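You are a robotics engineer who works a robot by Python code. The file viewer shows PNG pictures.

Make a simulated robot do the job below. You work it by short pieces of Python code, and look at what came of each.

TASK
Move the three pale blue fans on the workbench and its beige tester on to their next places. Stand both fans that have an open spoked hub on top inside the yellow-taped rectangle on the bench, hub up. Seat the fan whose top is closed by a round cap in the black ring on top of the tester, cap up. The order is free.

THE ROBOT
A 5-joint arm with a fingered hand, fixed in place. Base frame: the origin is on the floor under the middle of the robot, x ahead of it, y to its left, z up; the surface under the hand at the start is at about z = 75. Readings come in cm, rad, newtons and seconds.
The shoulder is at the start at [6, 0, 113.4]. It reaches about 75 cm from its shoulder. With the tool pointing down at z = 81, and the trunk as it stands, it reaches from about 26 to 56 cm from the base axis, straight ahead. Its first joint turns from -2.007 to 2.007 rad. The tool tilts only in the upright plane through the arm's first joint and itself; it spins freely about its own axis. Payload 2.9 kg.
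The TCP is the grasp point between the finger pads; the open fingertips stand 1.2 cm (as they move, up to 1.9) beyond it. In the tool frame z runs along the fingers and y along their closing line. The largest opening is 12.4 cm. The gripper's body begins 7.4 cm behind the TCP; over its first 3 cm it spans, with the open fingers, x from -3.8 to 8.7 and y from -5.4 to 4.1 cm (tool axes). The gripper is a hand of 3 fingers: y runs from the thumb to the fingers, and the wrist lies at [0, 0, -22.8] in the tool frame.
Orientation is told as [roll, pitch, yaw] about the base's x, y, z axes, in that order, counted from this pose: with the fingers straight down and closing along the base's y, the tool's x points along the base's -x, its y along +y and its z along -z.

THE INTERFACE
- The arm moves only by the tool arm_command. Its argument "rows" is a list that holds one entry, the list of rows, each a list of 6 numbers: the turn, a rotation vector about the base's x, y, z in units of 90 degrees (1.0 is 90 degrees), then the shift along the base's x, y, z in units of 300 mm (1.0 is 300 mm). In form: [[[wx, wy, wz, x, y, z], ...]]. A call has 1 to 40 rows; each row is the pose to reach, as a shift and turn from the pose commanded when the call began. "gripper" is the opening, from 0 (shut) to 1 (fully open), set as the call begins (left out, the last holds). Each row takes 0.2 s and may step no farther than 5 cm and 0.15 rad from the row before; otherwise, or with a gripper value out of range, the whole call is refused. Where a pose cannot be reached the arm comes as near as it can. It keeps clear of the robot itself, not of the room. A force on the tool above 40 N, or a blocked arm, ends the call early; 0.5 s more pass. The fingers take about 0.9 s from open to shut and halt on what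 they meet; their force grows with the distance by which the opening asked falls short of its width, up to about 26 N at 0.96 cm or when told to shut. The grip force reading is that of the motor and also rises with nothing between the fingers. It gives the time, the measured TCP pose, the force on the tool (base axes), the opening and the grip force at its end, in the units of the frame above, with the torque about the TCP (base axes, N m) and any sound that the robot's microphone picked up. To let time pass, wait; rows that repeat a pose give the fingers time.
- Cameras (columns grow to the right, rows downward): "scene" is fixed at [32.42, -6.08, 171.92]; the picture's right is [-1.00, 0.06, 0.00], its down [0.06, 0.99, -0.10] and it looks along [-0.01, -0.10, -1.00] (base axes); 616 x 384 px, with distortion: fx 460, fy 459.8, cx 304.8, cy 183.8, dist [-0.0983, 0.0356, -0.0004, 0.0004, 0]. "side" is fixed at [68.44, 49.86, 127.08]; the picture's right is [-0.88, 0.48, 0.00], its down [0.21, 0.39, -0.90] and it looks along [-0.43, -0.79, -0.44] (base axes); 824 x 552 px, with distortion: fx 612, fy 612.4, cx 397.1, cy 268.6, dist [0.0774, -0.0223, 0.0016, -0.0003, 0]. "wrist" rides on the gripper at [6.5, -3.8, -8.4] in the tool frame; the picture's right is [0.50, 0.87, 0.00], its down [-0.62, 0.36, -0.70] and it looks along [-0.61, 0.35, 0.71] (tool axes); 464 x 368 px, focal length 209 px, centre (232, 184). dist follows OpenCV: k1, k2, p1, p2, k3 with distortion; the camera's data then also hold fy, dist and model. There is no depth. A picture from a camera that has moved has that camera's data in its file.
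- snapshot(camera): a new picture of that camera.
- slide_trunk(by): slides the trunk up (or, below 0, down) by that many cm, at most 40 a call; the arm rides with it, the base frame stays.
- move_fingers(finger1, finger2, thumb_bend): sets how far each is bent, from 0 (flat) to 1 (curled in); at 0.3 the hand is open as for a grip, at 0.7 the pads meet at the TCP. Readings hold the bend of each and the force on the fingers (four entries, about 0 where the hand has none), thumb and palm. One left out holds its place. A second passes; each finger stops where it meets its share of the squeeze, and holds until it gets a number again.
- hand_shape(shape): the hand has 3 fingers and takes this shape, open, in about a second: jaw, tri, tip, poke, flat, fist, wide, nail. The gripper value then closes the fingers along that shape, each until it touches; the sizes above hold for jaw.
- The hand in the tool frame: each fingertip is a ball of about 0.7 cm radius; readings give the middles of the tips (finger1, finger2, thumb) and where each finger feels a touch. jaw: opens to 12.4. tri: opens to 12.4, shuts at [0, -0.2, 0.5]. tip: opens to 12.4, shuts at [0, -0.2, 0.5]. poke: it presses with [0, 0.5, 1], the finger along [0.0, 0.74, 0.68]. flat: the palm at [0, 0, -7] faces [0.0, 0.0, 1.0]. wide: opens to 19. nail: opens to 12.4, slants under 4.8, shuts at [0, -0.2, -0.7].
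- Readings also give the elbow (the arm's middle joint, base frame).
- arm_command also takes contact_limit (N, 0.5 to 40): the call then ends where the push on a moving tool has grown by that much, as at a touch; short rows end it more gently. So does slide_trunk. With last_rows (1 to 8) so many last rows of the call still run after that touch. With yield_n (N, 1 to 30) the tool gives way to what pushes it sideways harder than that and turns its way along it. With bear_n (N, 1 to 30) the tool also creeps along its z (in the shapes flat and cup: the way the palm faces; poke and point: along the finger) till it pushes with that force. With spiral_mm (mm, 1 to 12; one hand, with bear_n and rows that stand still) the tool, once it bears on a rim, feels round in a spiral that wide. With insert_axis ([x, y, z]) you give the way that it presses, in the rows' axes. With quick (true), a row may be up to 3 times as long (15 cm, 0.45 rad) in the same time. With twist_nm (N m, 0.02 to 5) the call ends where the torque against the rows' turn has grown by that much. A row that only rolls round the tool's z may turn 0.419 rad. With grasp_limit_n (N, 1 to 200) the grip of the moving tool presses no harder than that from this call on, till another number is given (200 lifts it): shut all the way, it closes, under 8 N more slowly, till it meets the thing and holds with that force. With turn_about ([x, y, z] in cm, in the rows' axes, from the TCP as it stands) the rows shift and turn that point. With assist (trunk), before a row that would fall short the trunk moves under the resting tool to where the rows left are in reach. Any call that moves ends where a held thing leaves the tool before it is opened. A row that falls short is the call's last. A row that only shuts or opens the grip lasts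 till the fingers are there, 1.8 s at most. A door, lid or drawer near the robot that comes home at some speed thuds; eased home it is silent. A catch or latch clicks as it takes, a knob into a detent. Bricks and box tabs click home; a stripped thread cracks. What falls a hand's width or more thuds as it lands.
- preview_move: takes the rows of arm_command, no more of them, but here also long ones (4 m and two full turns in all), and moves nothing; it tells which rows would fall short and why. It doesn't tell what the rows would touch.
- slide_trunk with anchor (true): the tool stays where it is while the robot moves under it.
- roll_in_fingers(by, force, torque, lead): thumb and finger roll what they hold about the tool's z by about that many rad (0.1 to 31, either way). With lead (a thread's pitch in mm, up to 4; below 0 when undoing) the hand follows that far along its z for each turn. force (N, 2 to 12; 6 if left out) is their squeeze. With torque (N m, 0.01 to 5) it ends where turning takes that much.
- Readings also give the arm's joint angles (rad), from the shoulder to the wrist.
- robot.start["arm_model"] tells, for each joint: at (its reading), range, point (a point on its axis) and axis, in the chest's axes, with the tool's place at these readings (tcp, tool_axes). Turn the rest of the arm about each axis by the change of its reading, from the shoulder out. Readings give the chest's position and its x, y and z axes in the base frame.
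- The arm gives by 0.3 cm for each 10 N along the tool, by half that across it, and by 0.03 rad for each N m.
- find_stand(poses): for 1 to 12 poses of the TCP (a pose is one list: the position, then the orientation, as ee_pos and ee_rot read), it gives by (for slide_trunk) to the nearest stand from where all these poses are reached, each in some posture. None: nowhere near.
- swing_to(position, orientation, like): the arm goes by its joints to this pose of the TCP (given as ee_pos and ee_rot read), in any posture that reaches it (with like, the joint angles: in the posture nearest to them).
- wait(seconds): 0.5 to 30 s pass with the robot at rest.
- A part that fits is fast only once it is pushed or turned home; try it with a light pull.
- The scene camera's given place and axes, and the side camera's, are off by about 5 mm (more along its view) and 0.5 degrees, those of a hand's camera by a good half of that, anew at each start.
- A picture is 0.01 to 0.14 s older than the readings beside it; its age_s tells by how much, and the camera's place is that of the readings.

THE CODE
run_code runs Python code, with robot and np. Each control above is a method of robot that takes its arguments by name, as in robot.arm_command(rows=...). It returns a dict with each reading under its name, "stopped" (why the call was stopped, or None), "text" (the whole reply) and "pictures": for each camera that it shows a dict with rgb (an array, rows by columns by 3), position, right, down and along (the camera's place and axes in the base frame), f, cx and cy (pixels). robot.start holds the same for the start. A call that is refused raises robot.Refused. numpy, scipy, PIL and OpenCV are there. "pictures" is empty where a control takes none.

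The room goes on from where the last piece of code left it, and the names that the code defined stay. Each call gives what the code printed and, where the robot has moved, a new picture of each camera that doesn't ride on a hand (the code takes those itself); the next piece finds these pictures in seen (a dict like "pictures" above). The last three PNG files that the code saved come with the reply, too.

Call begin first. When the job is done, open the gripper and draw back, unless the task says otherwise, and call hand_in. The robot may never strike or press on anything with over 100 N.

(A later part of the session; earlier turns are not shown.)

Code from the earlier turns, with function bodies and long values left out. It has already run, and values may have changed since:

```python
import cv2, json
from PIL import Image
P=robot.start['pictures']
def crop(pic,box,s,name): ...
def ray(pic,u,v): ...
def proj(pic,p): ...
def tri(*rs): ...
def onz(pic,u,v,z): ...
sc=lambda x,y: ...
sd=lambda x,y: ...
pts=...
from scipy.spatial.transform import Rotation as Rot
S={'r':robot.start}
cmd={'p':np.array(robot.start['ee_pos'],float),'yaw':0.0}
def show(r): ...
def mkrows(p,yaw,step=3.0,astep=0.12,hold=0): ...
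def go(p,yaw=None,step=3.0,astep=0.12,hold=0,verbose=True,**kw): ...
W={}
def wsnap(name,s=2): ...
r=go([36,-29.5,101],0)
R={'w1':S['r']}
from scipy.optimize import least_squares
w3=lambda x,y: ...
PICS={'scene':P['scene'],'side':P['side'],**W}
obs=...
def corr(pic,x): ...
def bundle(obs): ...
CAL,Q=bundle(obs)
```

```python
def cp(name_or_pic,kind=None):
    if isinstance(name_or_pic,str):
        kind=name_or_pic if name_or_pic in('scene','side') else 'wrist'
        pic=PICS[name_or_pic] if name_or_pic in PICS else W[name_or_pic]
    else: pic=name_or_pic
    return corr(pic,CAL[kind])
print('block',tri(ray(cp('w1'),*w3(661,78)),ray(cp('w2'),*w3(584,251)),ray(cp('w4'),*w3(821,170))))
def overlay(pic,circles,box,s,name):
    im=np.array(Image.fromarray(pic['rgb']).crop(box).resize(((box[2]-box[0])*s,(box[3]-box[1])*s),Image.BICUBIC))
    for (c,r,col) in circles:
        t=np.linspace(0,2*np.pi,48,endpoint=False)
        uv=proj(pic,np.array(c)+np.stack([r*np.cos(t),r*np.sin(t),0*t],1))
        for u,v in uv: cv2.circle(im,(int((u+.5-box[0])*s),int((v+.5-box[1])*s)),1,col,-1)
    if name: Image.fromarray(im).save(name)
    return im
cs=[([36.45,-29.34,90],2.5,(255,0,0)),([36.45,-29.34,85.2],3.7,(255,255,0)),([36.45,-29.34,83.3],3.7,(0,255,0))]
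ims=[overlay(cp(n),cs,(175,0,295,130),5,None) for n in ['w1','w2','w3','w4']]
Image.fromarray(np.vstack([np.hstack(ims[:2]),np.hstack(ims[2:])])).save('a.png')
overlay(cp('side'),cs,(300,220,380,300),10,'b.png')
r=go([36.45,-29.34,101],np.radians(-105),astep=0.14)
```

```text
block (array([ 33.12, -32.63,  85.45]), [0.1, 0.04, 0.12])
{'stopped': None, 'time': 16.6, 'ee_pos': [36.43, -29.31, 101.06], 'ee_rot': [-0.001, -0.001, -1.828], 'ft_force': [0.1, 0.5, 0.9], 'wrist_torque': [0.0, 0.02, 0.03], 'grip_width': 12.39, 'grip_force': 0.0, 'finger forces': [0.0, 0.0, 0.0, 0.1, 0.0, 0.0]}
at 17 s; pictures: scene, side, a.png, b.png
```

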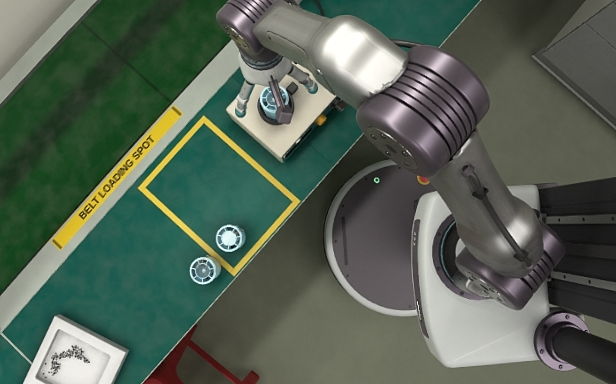

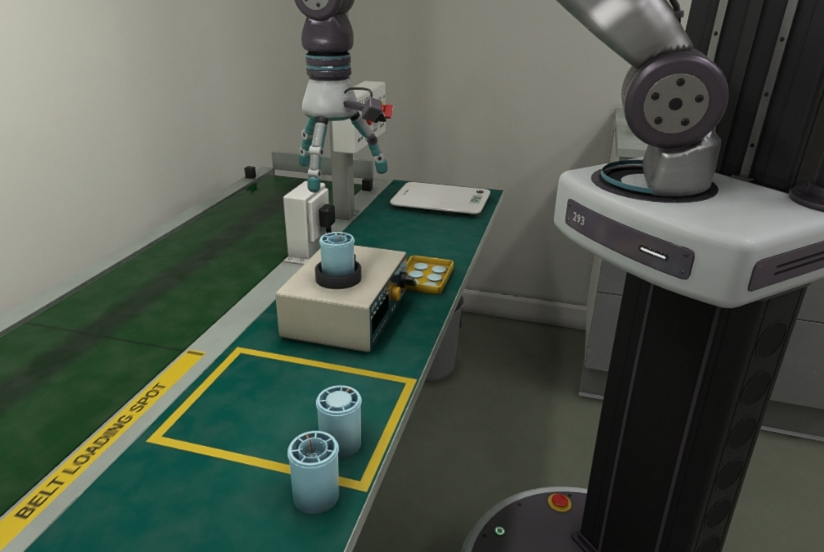

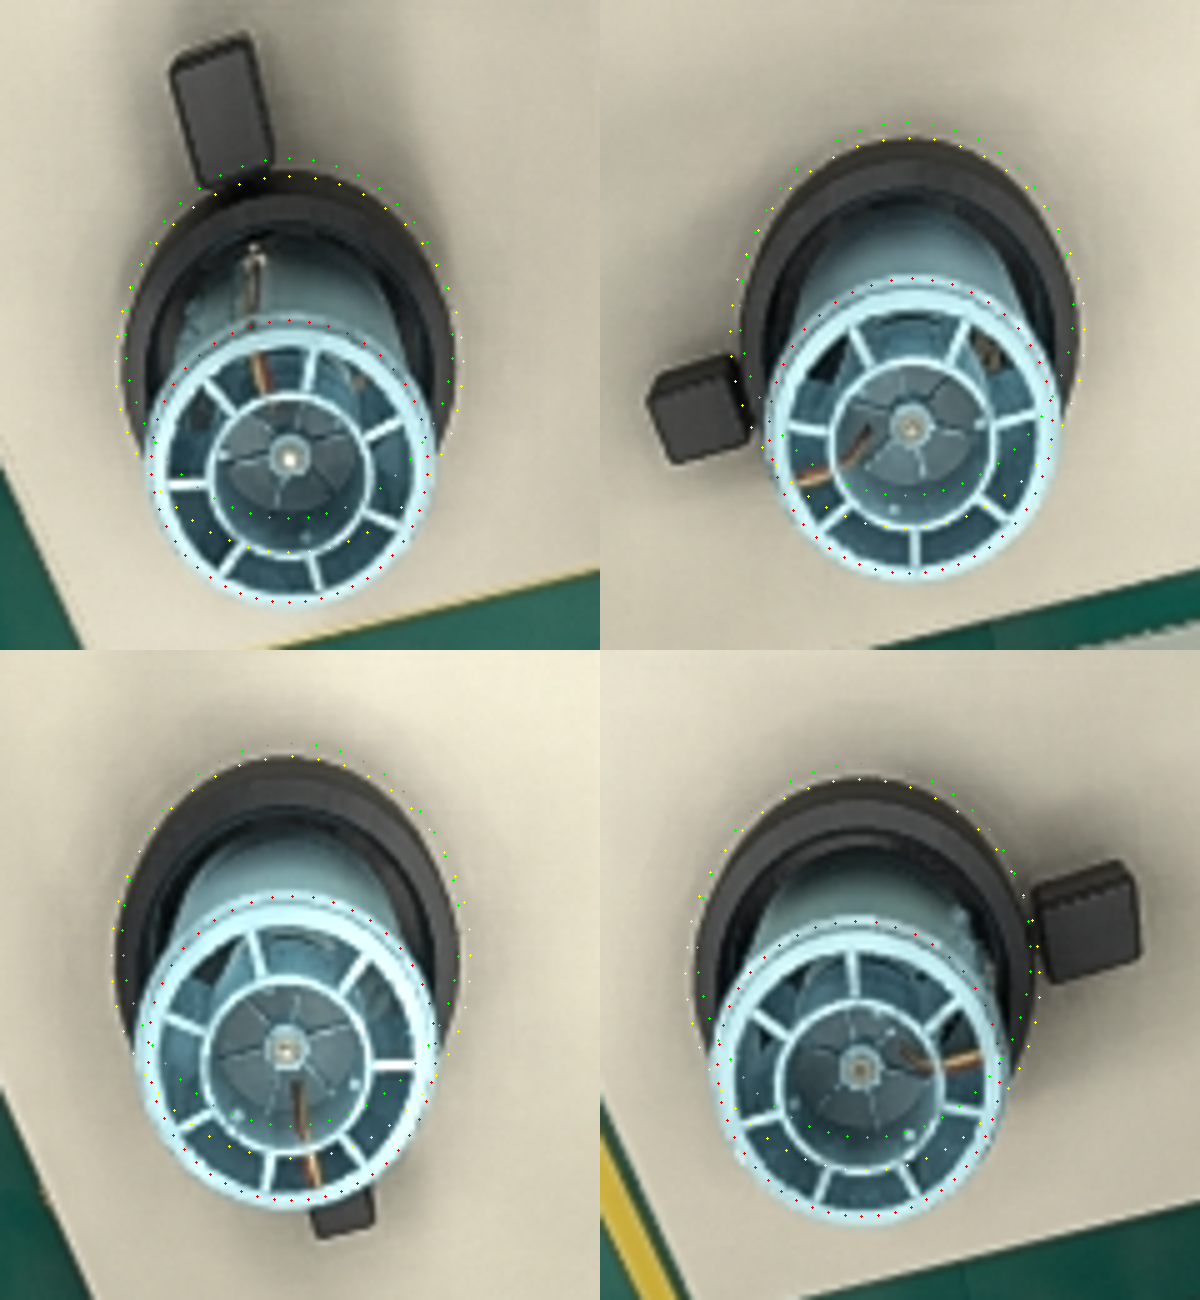

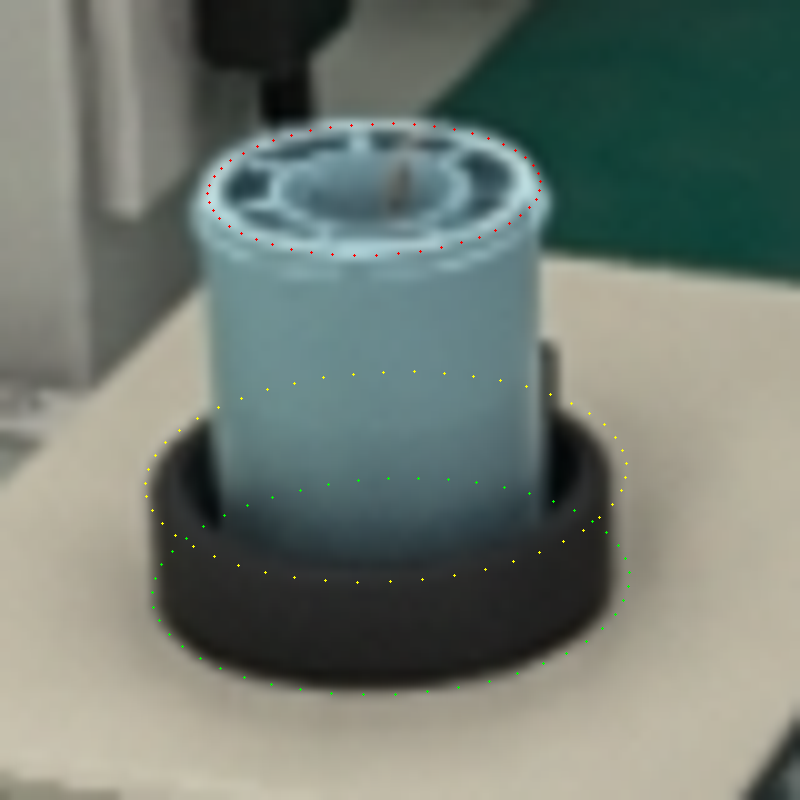

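```python
r=go([36.45,-29.34,93],step=2.5,gripper=0.8)
r=go([36.45,-29.34,87.7],step=1.0,contact_limit=5,hold=1)
print(r['text'])
wsnap('w5',2)
s=robot.snapshot(camera='side')['pictures']['side'];crop(s,(260,140,420,320),5,'b.png')
```

```text
{'stopped': None, 'time': 18.0, 'ee_pos': [36.58, -29.38, 93.03], 'ee_rot': [-0.004, 0.005, -1.831], 'ft_force': [0.8, 0.3, 0.0], 'wrist_torque': [-0.01, 0.01, 0.05], 'grip_width': 9.84, 'grip_force': 0.2, 'finger forces': [0.1, 0.0, 0.0, 0.0, 0.0, 0.1]}
{'stopped': None, 'time': 20.7, 'ee_pos': [36.51, -29.54, 87.75], 'ee_rot': [-0.002, 0.005, -1.831], 'ft_force': [-0.1, -0.1, 0.4], 'wrist_torque': [-0.02, -0.01, 0.0], 'grip_width': 9.89, 'grip_force': 0.0, 'finger forces': [0.0, 0.0, 0.0, 0.1, 0.0, 0.0]}
time: 20.7
ee_pos: [36.51, -29.54, 87.75]
ee_rot: [-0.002, 0.005, -1.831]
ft_force: [-0.1, -0.1, 0.4]
wrist_torque: [-0.02, -0.01, 0.0]
grip_width: 9.89
grip_force: 0.0
shape: jaw
bend: [0.38, 0.38, 0.38]
finger forces: [0.0, 0.0, 0.0, 0.1, 0.0, 0.0]
fingertips: [[4.88, 2.82, 0.52], [-4.91, 2.81, 0.43], [-0.01, -5.62, 0.57]]
joint angles: [0.768, 0.986, 0.0, 1.524, 0.0, 0.632, -0.506]
elbow: [25.0, -18.36, 126.69]
joints allow a turn about the tool's z of: [3.491, -2.443]
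trunk travel left (down, up): [-67.5, 31.5]
chest position: [0.04, 0.01, 113.27]
chest axes: [[1.0, 0.0, -0.0005], [0.0, 1.0, 0.0002], [0.0005, -0.0002, 1.0]]
at 21 s; pictures: scene, side, w5.png, b.png
```

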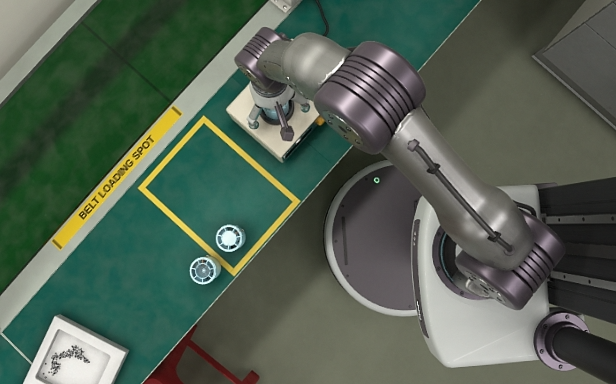

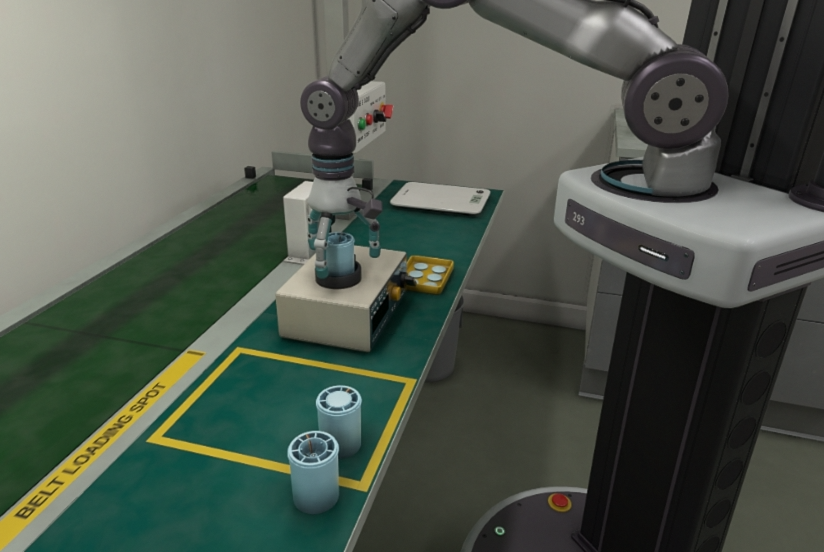

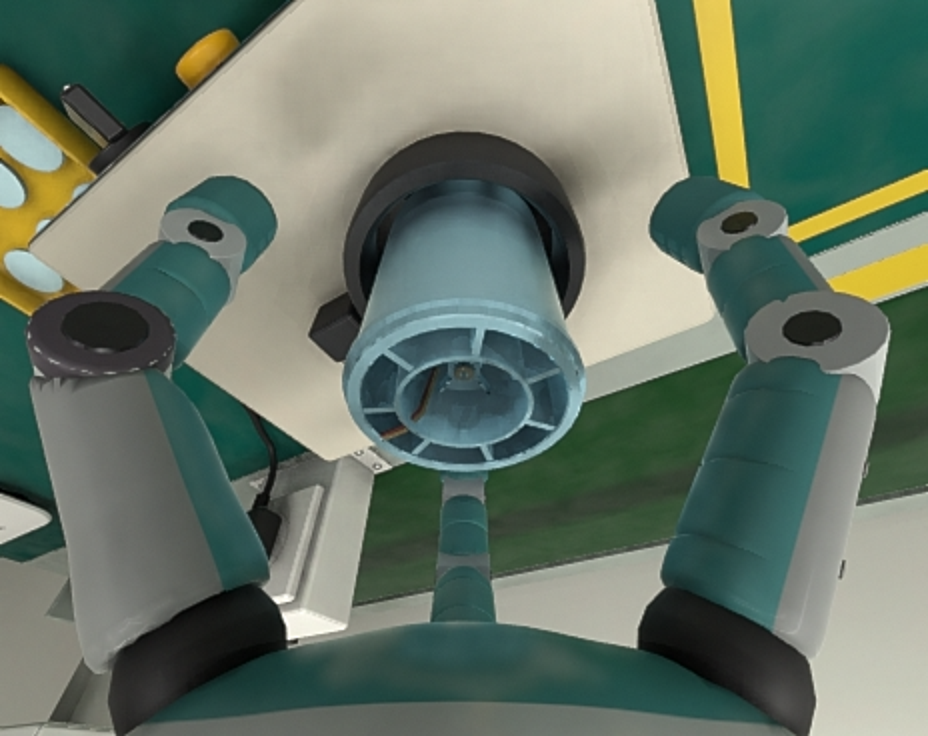

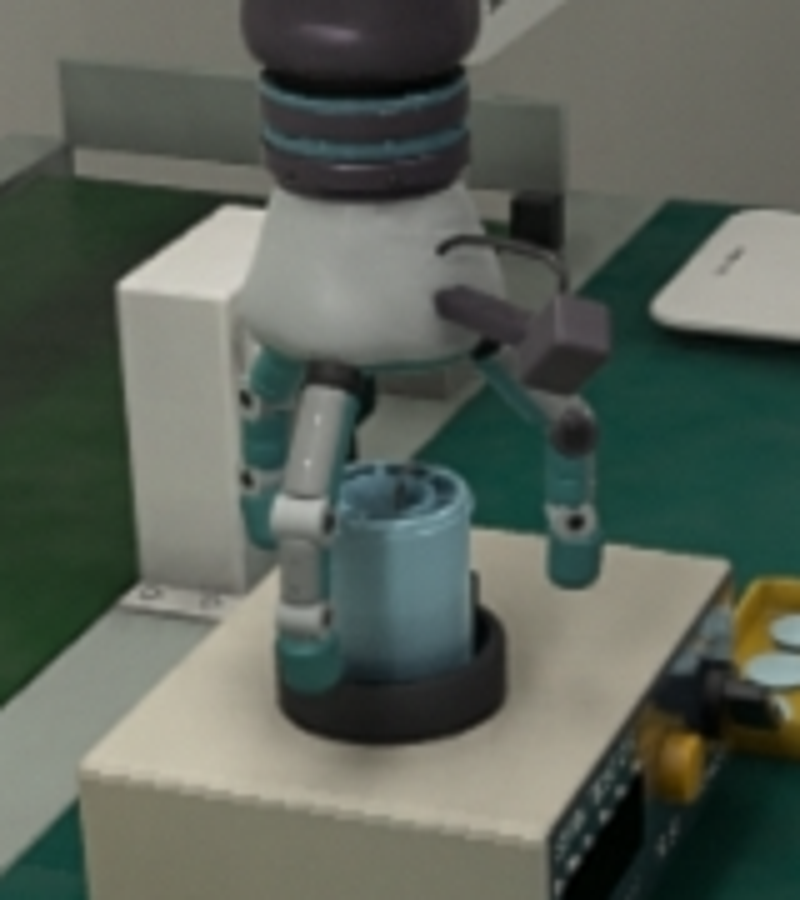

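```python
r=go([36.45,-29.34,87.7],gripper=0.52,hold=3)
r=go([36.45,-29.34,87.7],gripper=0.0,hold=5,grasp_limit_n=10)
print(r['text'])
wsnap('w6',2)
s=robot.snapshot(camera='side')['pictures']['side'];crop(s,(260,140,420,320),5,'b.png')
```

```text
{'stopped': None, 'time': 22.4, 'ee_pos': [36.52, -29.53, 87.74], 'ee_rot': [-0.002, 0.005, -1.831], 'ft_force': [-0.3, 0.0, 0.2], 'wrist_torque': [0.03, 0.01, -0.04], 'grip_width': 6.43, 'grip_force': 0.0, 'finger forces': [0.0, 0.0, 0.0, 0.0, 0.0, 0.1]}
{'stopped': None, 'time': 24.4, 'ee_pos': [36.52, -29.53, 87.73], 'ee_rot': [-0.002, 0.005, -1.831], 'ft_force': [0.2, 0.3, 0.1], 'wrist_torque': [0.01, 0.02, 0.04], 'grip_width': 4.67, 'grip_force': 10.0, 'finger forces': [8.6, 7.6, 0.0, 0.0, 8.5, 0.1]}
time: 24.4
ee_pos: [36.52, -29.53, 87.73]
ee_rot: [-0.002, 0.005, -1.831]
ft_force: [0.2, 0.3, 0.1]
mean force: [0.03, 0.15, 0.03]
wrist_torque: [0.01, 0.02, 0.04]
grip_width: 4.67
grip_force: 10.0
shape: jaw
bend: [0.55, 0.55, 0.55]
finger forces: [8.6, 7.6, 0.0, 0.0, 8.5, 0.1]
fingertips: [[2.6, 1.53, 0.53], [-2.55, 1.57, 0.37], [0.05, -2.89, 0.5]]
touch: [[2.21, 1.35, 0.45], [-2.19, 1.29, 0.41], [0.01, -2.49, 0.49]]
joint angles: [0.768, 0.988, 0.0, 1.524, 0.0, 0.632, -0.506]
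elbow: [25.0, -18.36, 126.69]
joints allow a turn about the tool's z of: [3.491, -2.443]
trunk travel left (down, up): [-67.5, 31.5]
chest position: [0.05, 0.01, 113.27]
chest axes: [[1.0, 0.0, -0.0006], [0.0, 1.0, 0.0003], [0.0006, -0.0003, 1.0]]
at 24 s; pictures: scene, side, w6.png, b.png
```

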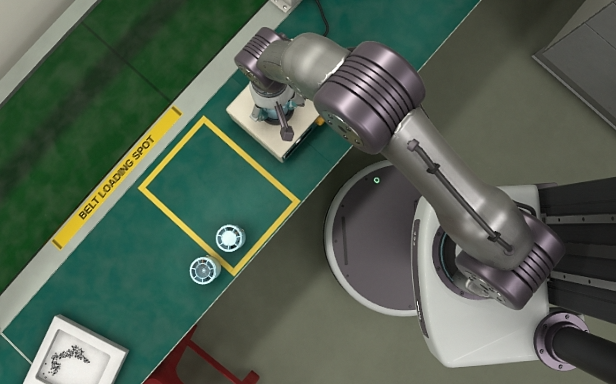

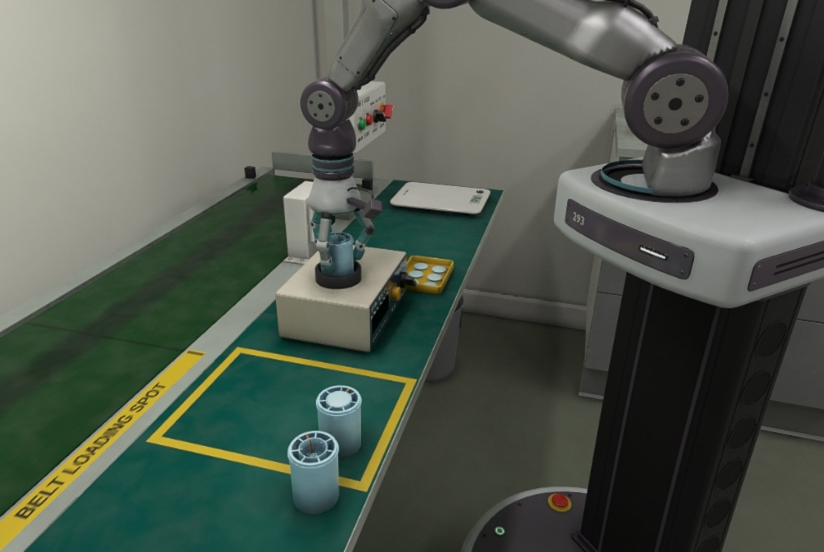

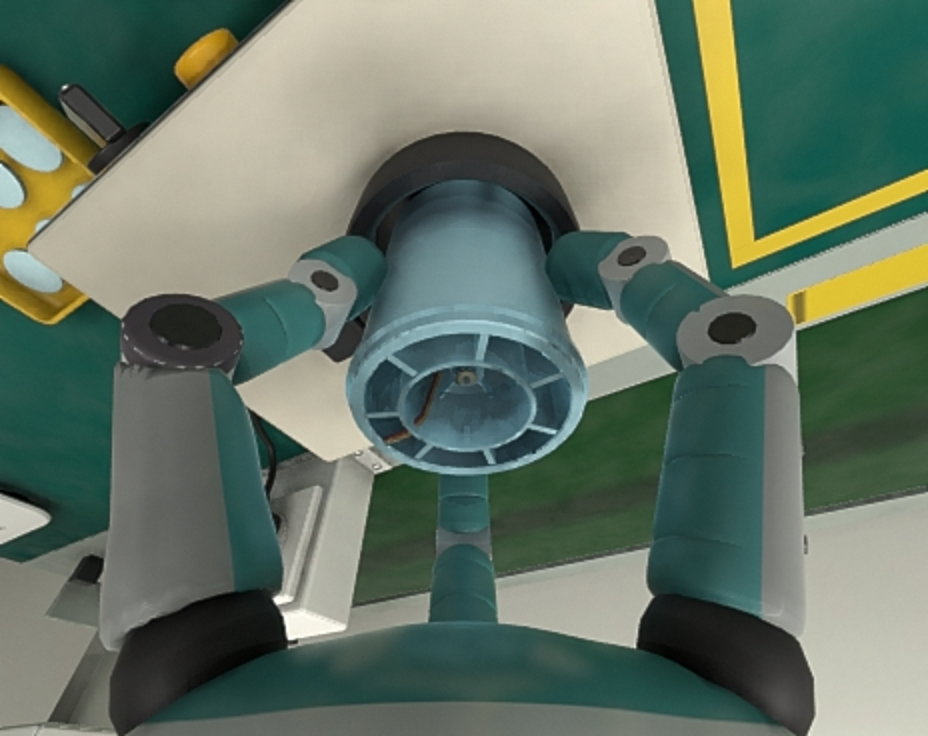

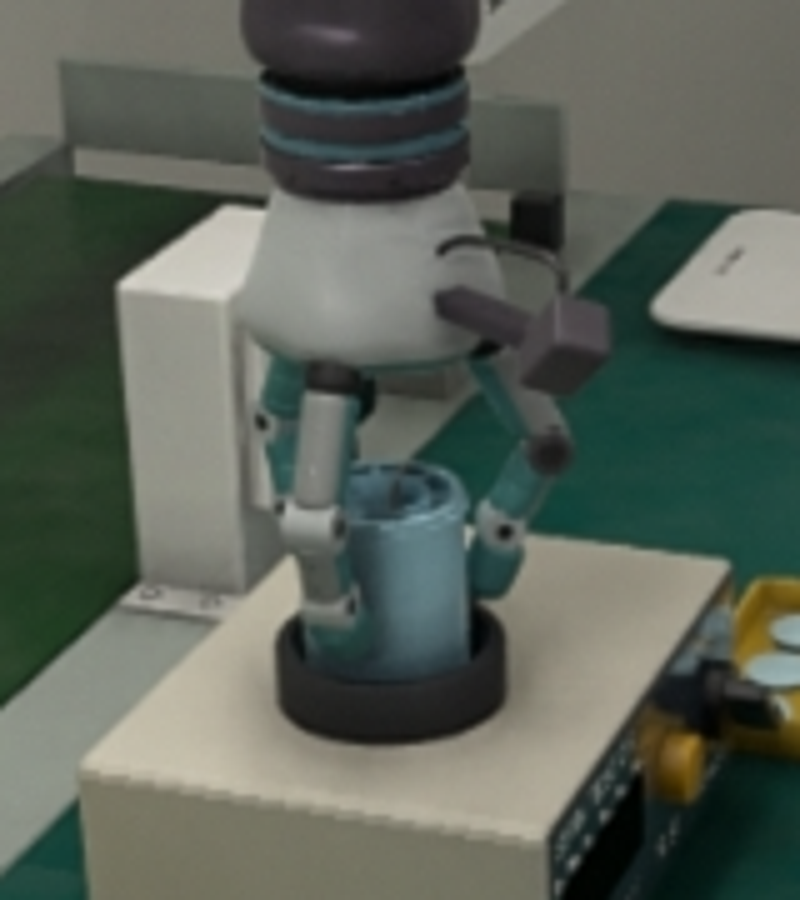

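```python
r=go([36.45,-29.34,91],step=0.6,contact_limit=6)
if r['stopped'] is None:
    r=go([36.45,-29.34,95],step=1.5,hold=3)
print(r['text'])
wsnap('w7',2)
s=robot.snapshot(camera='side')['pictures']['side'];crop(s,(260,120,420,300),5,'b.png')
```

```text
{'stopped': None, 'time': 26.2, 'ee_pos': [36.32, -29.5, 91.01], 'ee_rot': [-0.002, 0.005, -1.831], 'ft_force': [0.6, -0.3, -0.6], 'wrist_torque': [0.05, 0.03, 0.03], 'grip_width': 4.67, 'grip_force': 10.0, 'finger forces': [8.6, 7.6, 0.0, 0.0, 8.4, 0.0]}
{'stopped': None, 'time': 27.5, 'ee_pos': [36.36, -29.4, 94.93], 'ee_rot': [-0.002, 0.003, -1.831], 'ft_force': [0.4, 0.0, 0.3], 'wrist_torque': [-0.01, -0.01, -0.06], 'grip_width': 4.67, 'grip_force': 10.2, 'finger forces': [8.6, 7.8, 0.0, 0.1, 8.3, 0.0]}
time: 27.5
ee_pos: [36.36, -29.4, 94.93]
ee_rot: [-0.002, 0.003, -1.831]
ft_force: [0.4, 0.0, 0.3]
mean force: [0.37, 0.01, -0.37]
wrist_torque: [-0.01, -0.01, -0.06]
grip_width: 4.67
grip_force: 10.2
shape: jaw
bend: [0.55, 0.55, 0.55]
finger forces: [8.6, 7.8, 0.0, 0.1, 8.3, 0.0]
fingertips: [[2.6, 1.53, 0.53], [-2.55, 1.57, 0.37], [0.05, -2.89, 0.5]]
touch: [[2.26, 1.43, 0.5], [-2.15, 1.31, 0.44], [0.01, -2.48, 0.49]]
joint angles: [0.768, 0.815, 0.0, 1.522, 0.0, 0.806, -0.506]
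elbow: [22.99, -16.4, 131.14]
joints allow a turn about the tool's z of: [3.491, -2.443]
trunk travel left (down, up): [-67.5, 31.5]
chest position: [0.04, 0.01, 113.27]
chest axes: [[1.0, 0.0, -0.0005], [0.0, 1.0, 0.0002], [0.0005, -0.0002, 1.0]]
at 28 s; pictures: scene, side, w7.png, b.png
```

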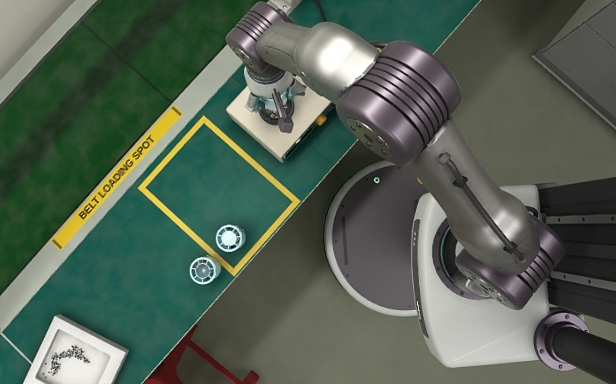

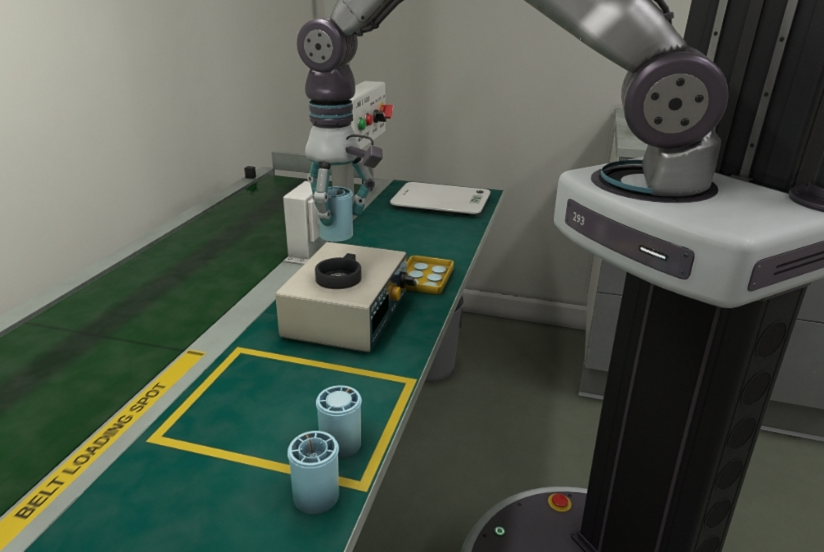

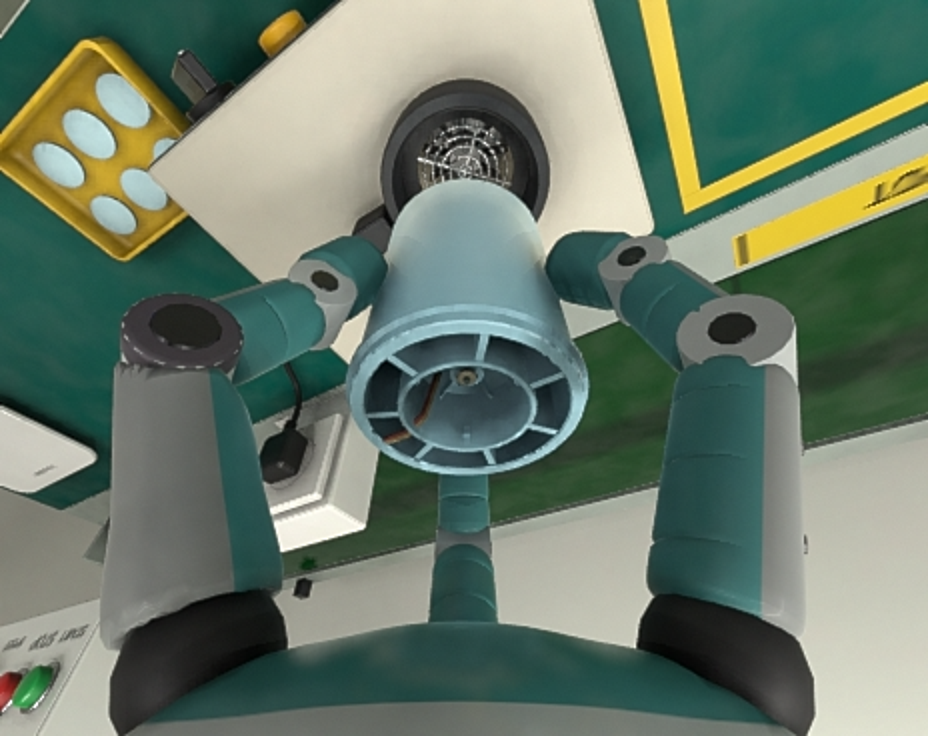

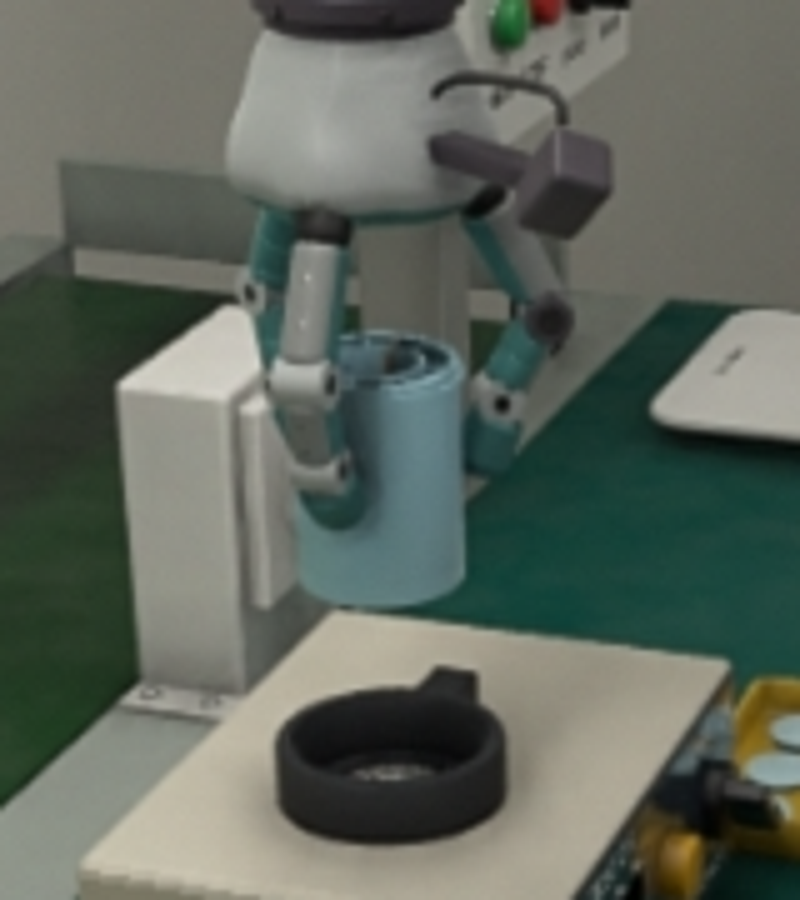

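```python
r=go([49,-17.5,95],step=2.0)
r=go([49,-17.5,81.5],step=2.0,hold=2)
r=go([49,-17.5,80.0],step=0.5,contact_limit=3)
if r['stopped'] is None:
    r=go([49,-17.5,78.6],step=0.1,contact_limit=2.5)
r=robot.wait(seconds=0.6);print(r['text'])
wsnap('w8',2)
s=robot.snapshot(camera='side')['pictures']['side'];crop(s,(200,260,400,460),5,'b.png')
```

```text
{'stopped': None, 'time': 30.4, 'ee_pos': [48.93, -17.52, 95.03], 'ee_rot': [-0.002, 0.003, -1.831], 'ft_force': [0.2, -0.4, -0.2], 'wrist_torque': [-0.04, -0.02, -0.03], 'grip_width': 4.69, 'grip_force': 9.9, 'finger forces': [8.6, 7.8, 0.0, 0.0, 8.2, 0.1]}
{'stopped': None, 'time': 32.7, 'ee_pos': [49.2, -17.62, 81.52], 'ee_rot': [-0.004, 0.003, -1.831], 'ft_force': [0.4, -0.7, -0.5], 'wrist_torque': [0.0, 0.01, 0.01], 'grip_width': 4.68, 'grip_force': 10.5, 'finger forces': [9.7, 8.6, 0.0, 0.1, 8.4, 0.0]}
{'stopped': None, 'time': 33.9, 'ee_pos': [48.94, -17.7, 80.08], 'ee_rot': [-0.004, 0.003, -1.831], 'ft_force': [-0.3, 0.5, 0.6], 'wrist_torque': [0.0, 0.01, 0.01], 'grip_width': 4.68, 'grip_force': 9.9, 'finger forces': [9.5, 8.7, 0.0, 0.0, 8.4, 0.0]}
NOT REACHED time: 37.0
ee_pos: [48.89, -17.39, 79.07]
ee_rot: [-0.004, 0.003, -1.831]
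ft_force: [-0.4, 0.2, -0.2]
wrist_torque: [0.0, 0.04, 0.01]
grip_width: 4.73
grip_force: 9.8
shape: jaw
bend: [0.55, 0.55, 0.55]
finger forces: [9.4, 8.8, 0.0, 0.0, 8.4, 0.0]
fingertips: [[2.64, 1.47, 0.39], [-2.55, 1.57, 0.37], [0.05, -2.89, 0.5]]
touch: [[2.14, 1.46, 0.4], [-2.22, 1.28, 0.35], [-0.01, -2.44, 0.44]]
joint angles: [0.387, 1.328, 0.0, 1.119, 0.0, 0.696, -0.126]
elbow: [33.15, -10.99, 117.28]
joints allow a turn about the tool's z of: [3.142, -2.793]
trunk travel left (down, up): [-67.5, 31.5]
chest position: [0.04, 0.05, 113.3]
chest axes: [[1.0, 0.0, -0.0011], [0.0, 1.0, -0.0003], [0.0011, 0.0003, 1.0]]
stopped in row 13: the force on the tool changed by as much as was asked; the commanded pose now lies on the row's line, as far along as the tool got
{'stopped': "stopped in row 13: the force on the tool changed by as much as was asked; the commanded pose now lies on the row's line, as far along as the tool got", 'time': 37.0, 'ee_pos': [48.89, -17.39, 79.07], 'ee_rot': [-0.004, 0.003, -1.831], 'ft_force': [-0.4, 0.2, -0.2], 'wrist_torque': [0.0, 0.04, 0.01], 'grip_width': 4.73, 'grip_force': 9.8, 'finger forces': [9.4, 8.8, 0.0, 0.0, 8.4, 0.0]}
time: 37.6
ee_pos: [48.9, -17.39, 79.07]
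ee_rot: [-0.004, 0.003, -1.831]
ft_force: [-0.9, 1.0, -0.1]
mean force: [-0.44, -0.13, -0.24]
wrist_torque: [0.01, -0.01, 0.02]
grip_width: 4.72
grip_force: 9.9
shape: jaw
bend: [0.55, 0.55, 0.55]
finger forces: [9.4, 8.8, 0.1, 0.0, 8.5, 0.0]
fingertips: [[2.64, 1.47, 0.39], [-2.55, 1.57, 0.37], [0.05, -2.89, 0.5]]
touch: [[2.25, 1.3, 0.44], [-2.19, 1.31, 0.33], [0.01, -2.52, 0.52]]
joint angles: [0.387, 1.328, 0.0, 1.119, 0.0, 0.696, -0.126]
elbow: [33.15, -10.99, 117.28]
trunk travel left (down, up): [-67.5, 31.5]
chest position: [0.05, 0.05, 113.3]
chest axes: [[1.0, 0.0, -0.0011], [0.0, 1.0, -0.0003], [0.0011, 0.0003, 1.0]]
at 38 s; pictures: scene, side, w8.png, b.png
```

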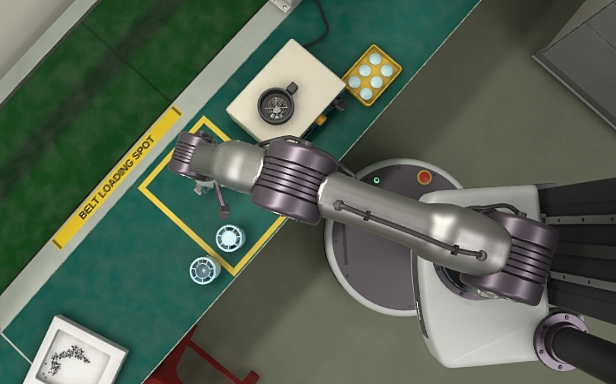

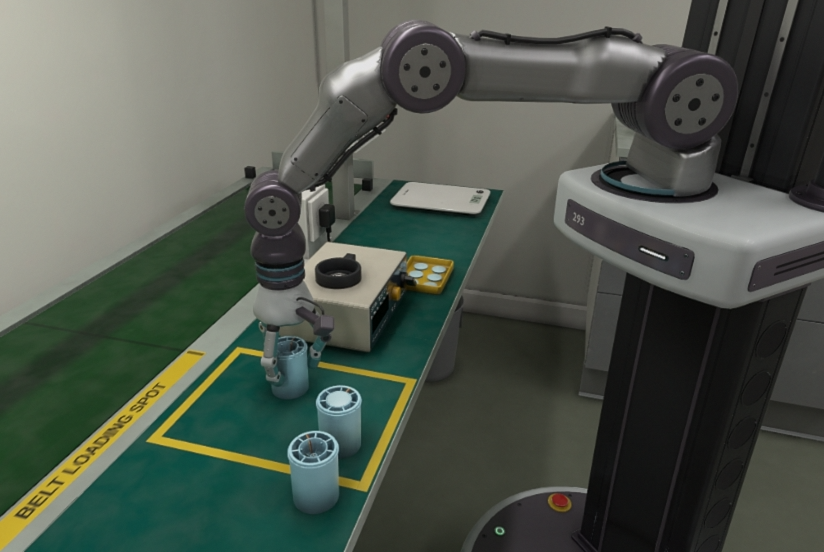

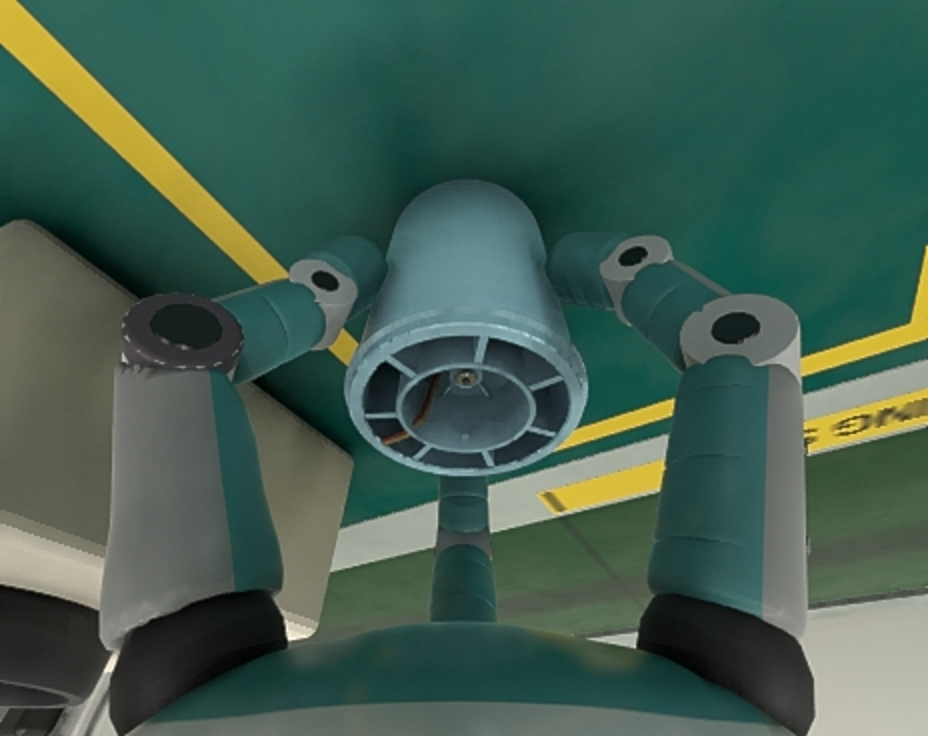

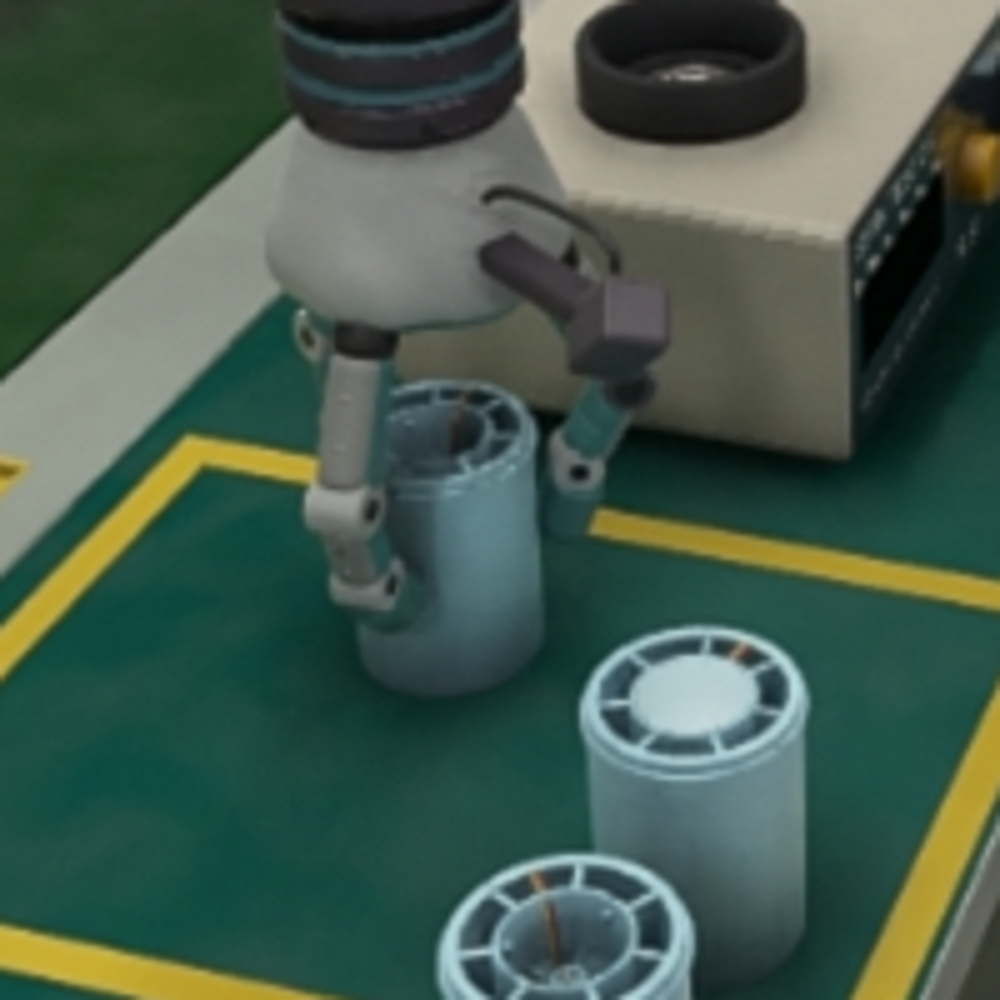

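```python
r=go(cmd['p'].copy(),gripper=0.45,hold=4)
r=go(cmd['p'].copy(),gripper=0.7,hold=3)
r=go([48.9,-17.4,85],step=1.5)
r=go([48.9,-17.4,92],step=2.5)
R['w9']=go([47.3,-4.3,91],np.radians(-105),step=2.5,hold=2);wsnap('w9',3)
R['w10']=go([47.3,-4.3,91],np.radians(-35),hold=2);wsnap('w10',3)
```

```text
{'stopped': None, 'time': 39.4, 'ee_pos': [48.9, -17.39, 79.07], 'ee_rot': [-0.004, 0.003, -1.831], 'ft_force': [1.1, -0.4, -0.5], 'wrist_torque': [-0.04, 0.02, 0.02], 'grip_width': 5.57, 'grip_force': 0.1, 'finger forces': [0.0, 0.0, 0.0, 0.1, 0.0, 0.0]}
{'stopped': None, 'time': 41.0, 'ee_pos': [48.9, -17.39, 79.07], 'ee_rot': [-0.004, 0.003, -1.831], 'ft_force': [-0.1, -0.2, -0.4], 'wrist_torque': [0.01, 0.02, 0.01], 'grip_width': 8.36, 'grip_force': 0.2, 'finger forces': [0.0, 0.1, 0.0, 0.1, 0.0, 0.0]}
{'stopped': None, 'time': 42.2, 'ee_pos': [49.08, -17.6, 84.82], 'ee_rot': [-0.002, 0.003, -1.831], 'ft_force': [0.2, -0.8, -0.7], 'wrist_torque': [-0.02, 0.0, 0.02], 'grip_width': 8.36, 'grip_force': 0.1, 'finger forces': [0.0, 0.0, 0.0, 0.0, 0.0, 0.0]}
{'stopped': None, 'time': 43.3, 'ee_pos': [48.99, -17.63, 92.04], 'ee_rot': [-0.002, 0.003, -1.831], 'ft_force': [0.0, -0.7, -0.6], 'wrist_torque': [-0.02, 0.02, 0.01], 'grip_width': 8.36, 'grip_force': 0.0, 'finger forces': [0.0, 0.1, 0.0, 0.0, 0.0, 0.0]}
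{'stopped': None, 'time': 45.3, 'ee_pos': [47.37, -4.48, 90.85], 'ee_rot': [-0.001, -0.002, -1.831], 'ft_force': [0.1, 0.8, -0.9], 'wrist_torque': [0.01, -0.02, 0.01], 'grip_width': 8.36, 'grip_force': 0.1, 'finger forces': [0.0, 0.1, 0.0, 0.0, 0.0, 0.1]}
{'stopped': None, 'time': 48.0, 'ee_pos': [47.47, -4.4, 91.05], 'ee_rot': [-0.002, 0.0, -0.613], 'ft_force': [0.0, -0.7, -0.4], 'wrist_torque': [-0.01, 0.01, 0.02], 'grip_width': 8.36, 'grip_force': 0.0, 'finger forces': [0.1, 0.1, 0.0, 0.0, 0.0, 0.1]}
at 48 s; pictures: scene, side, w9.png, w10.png
```

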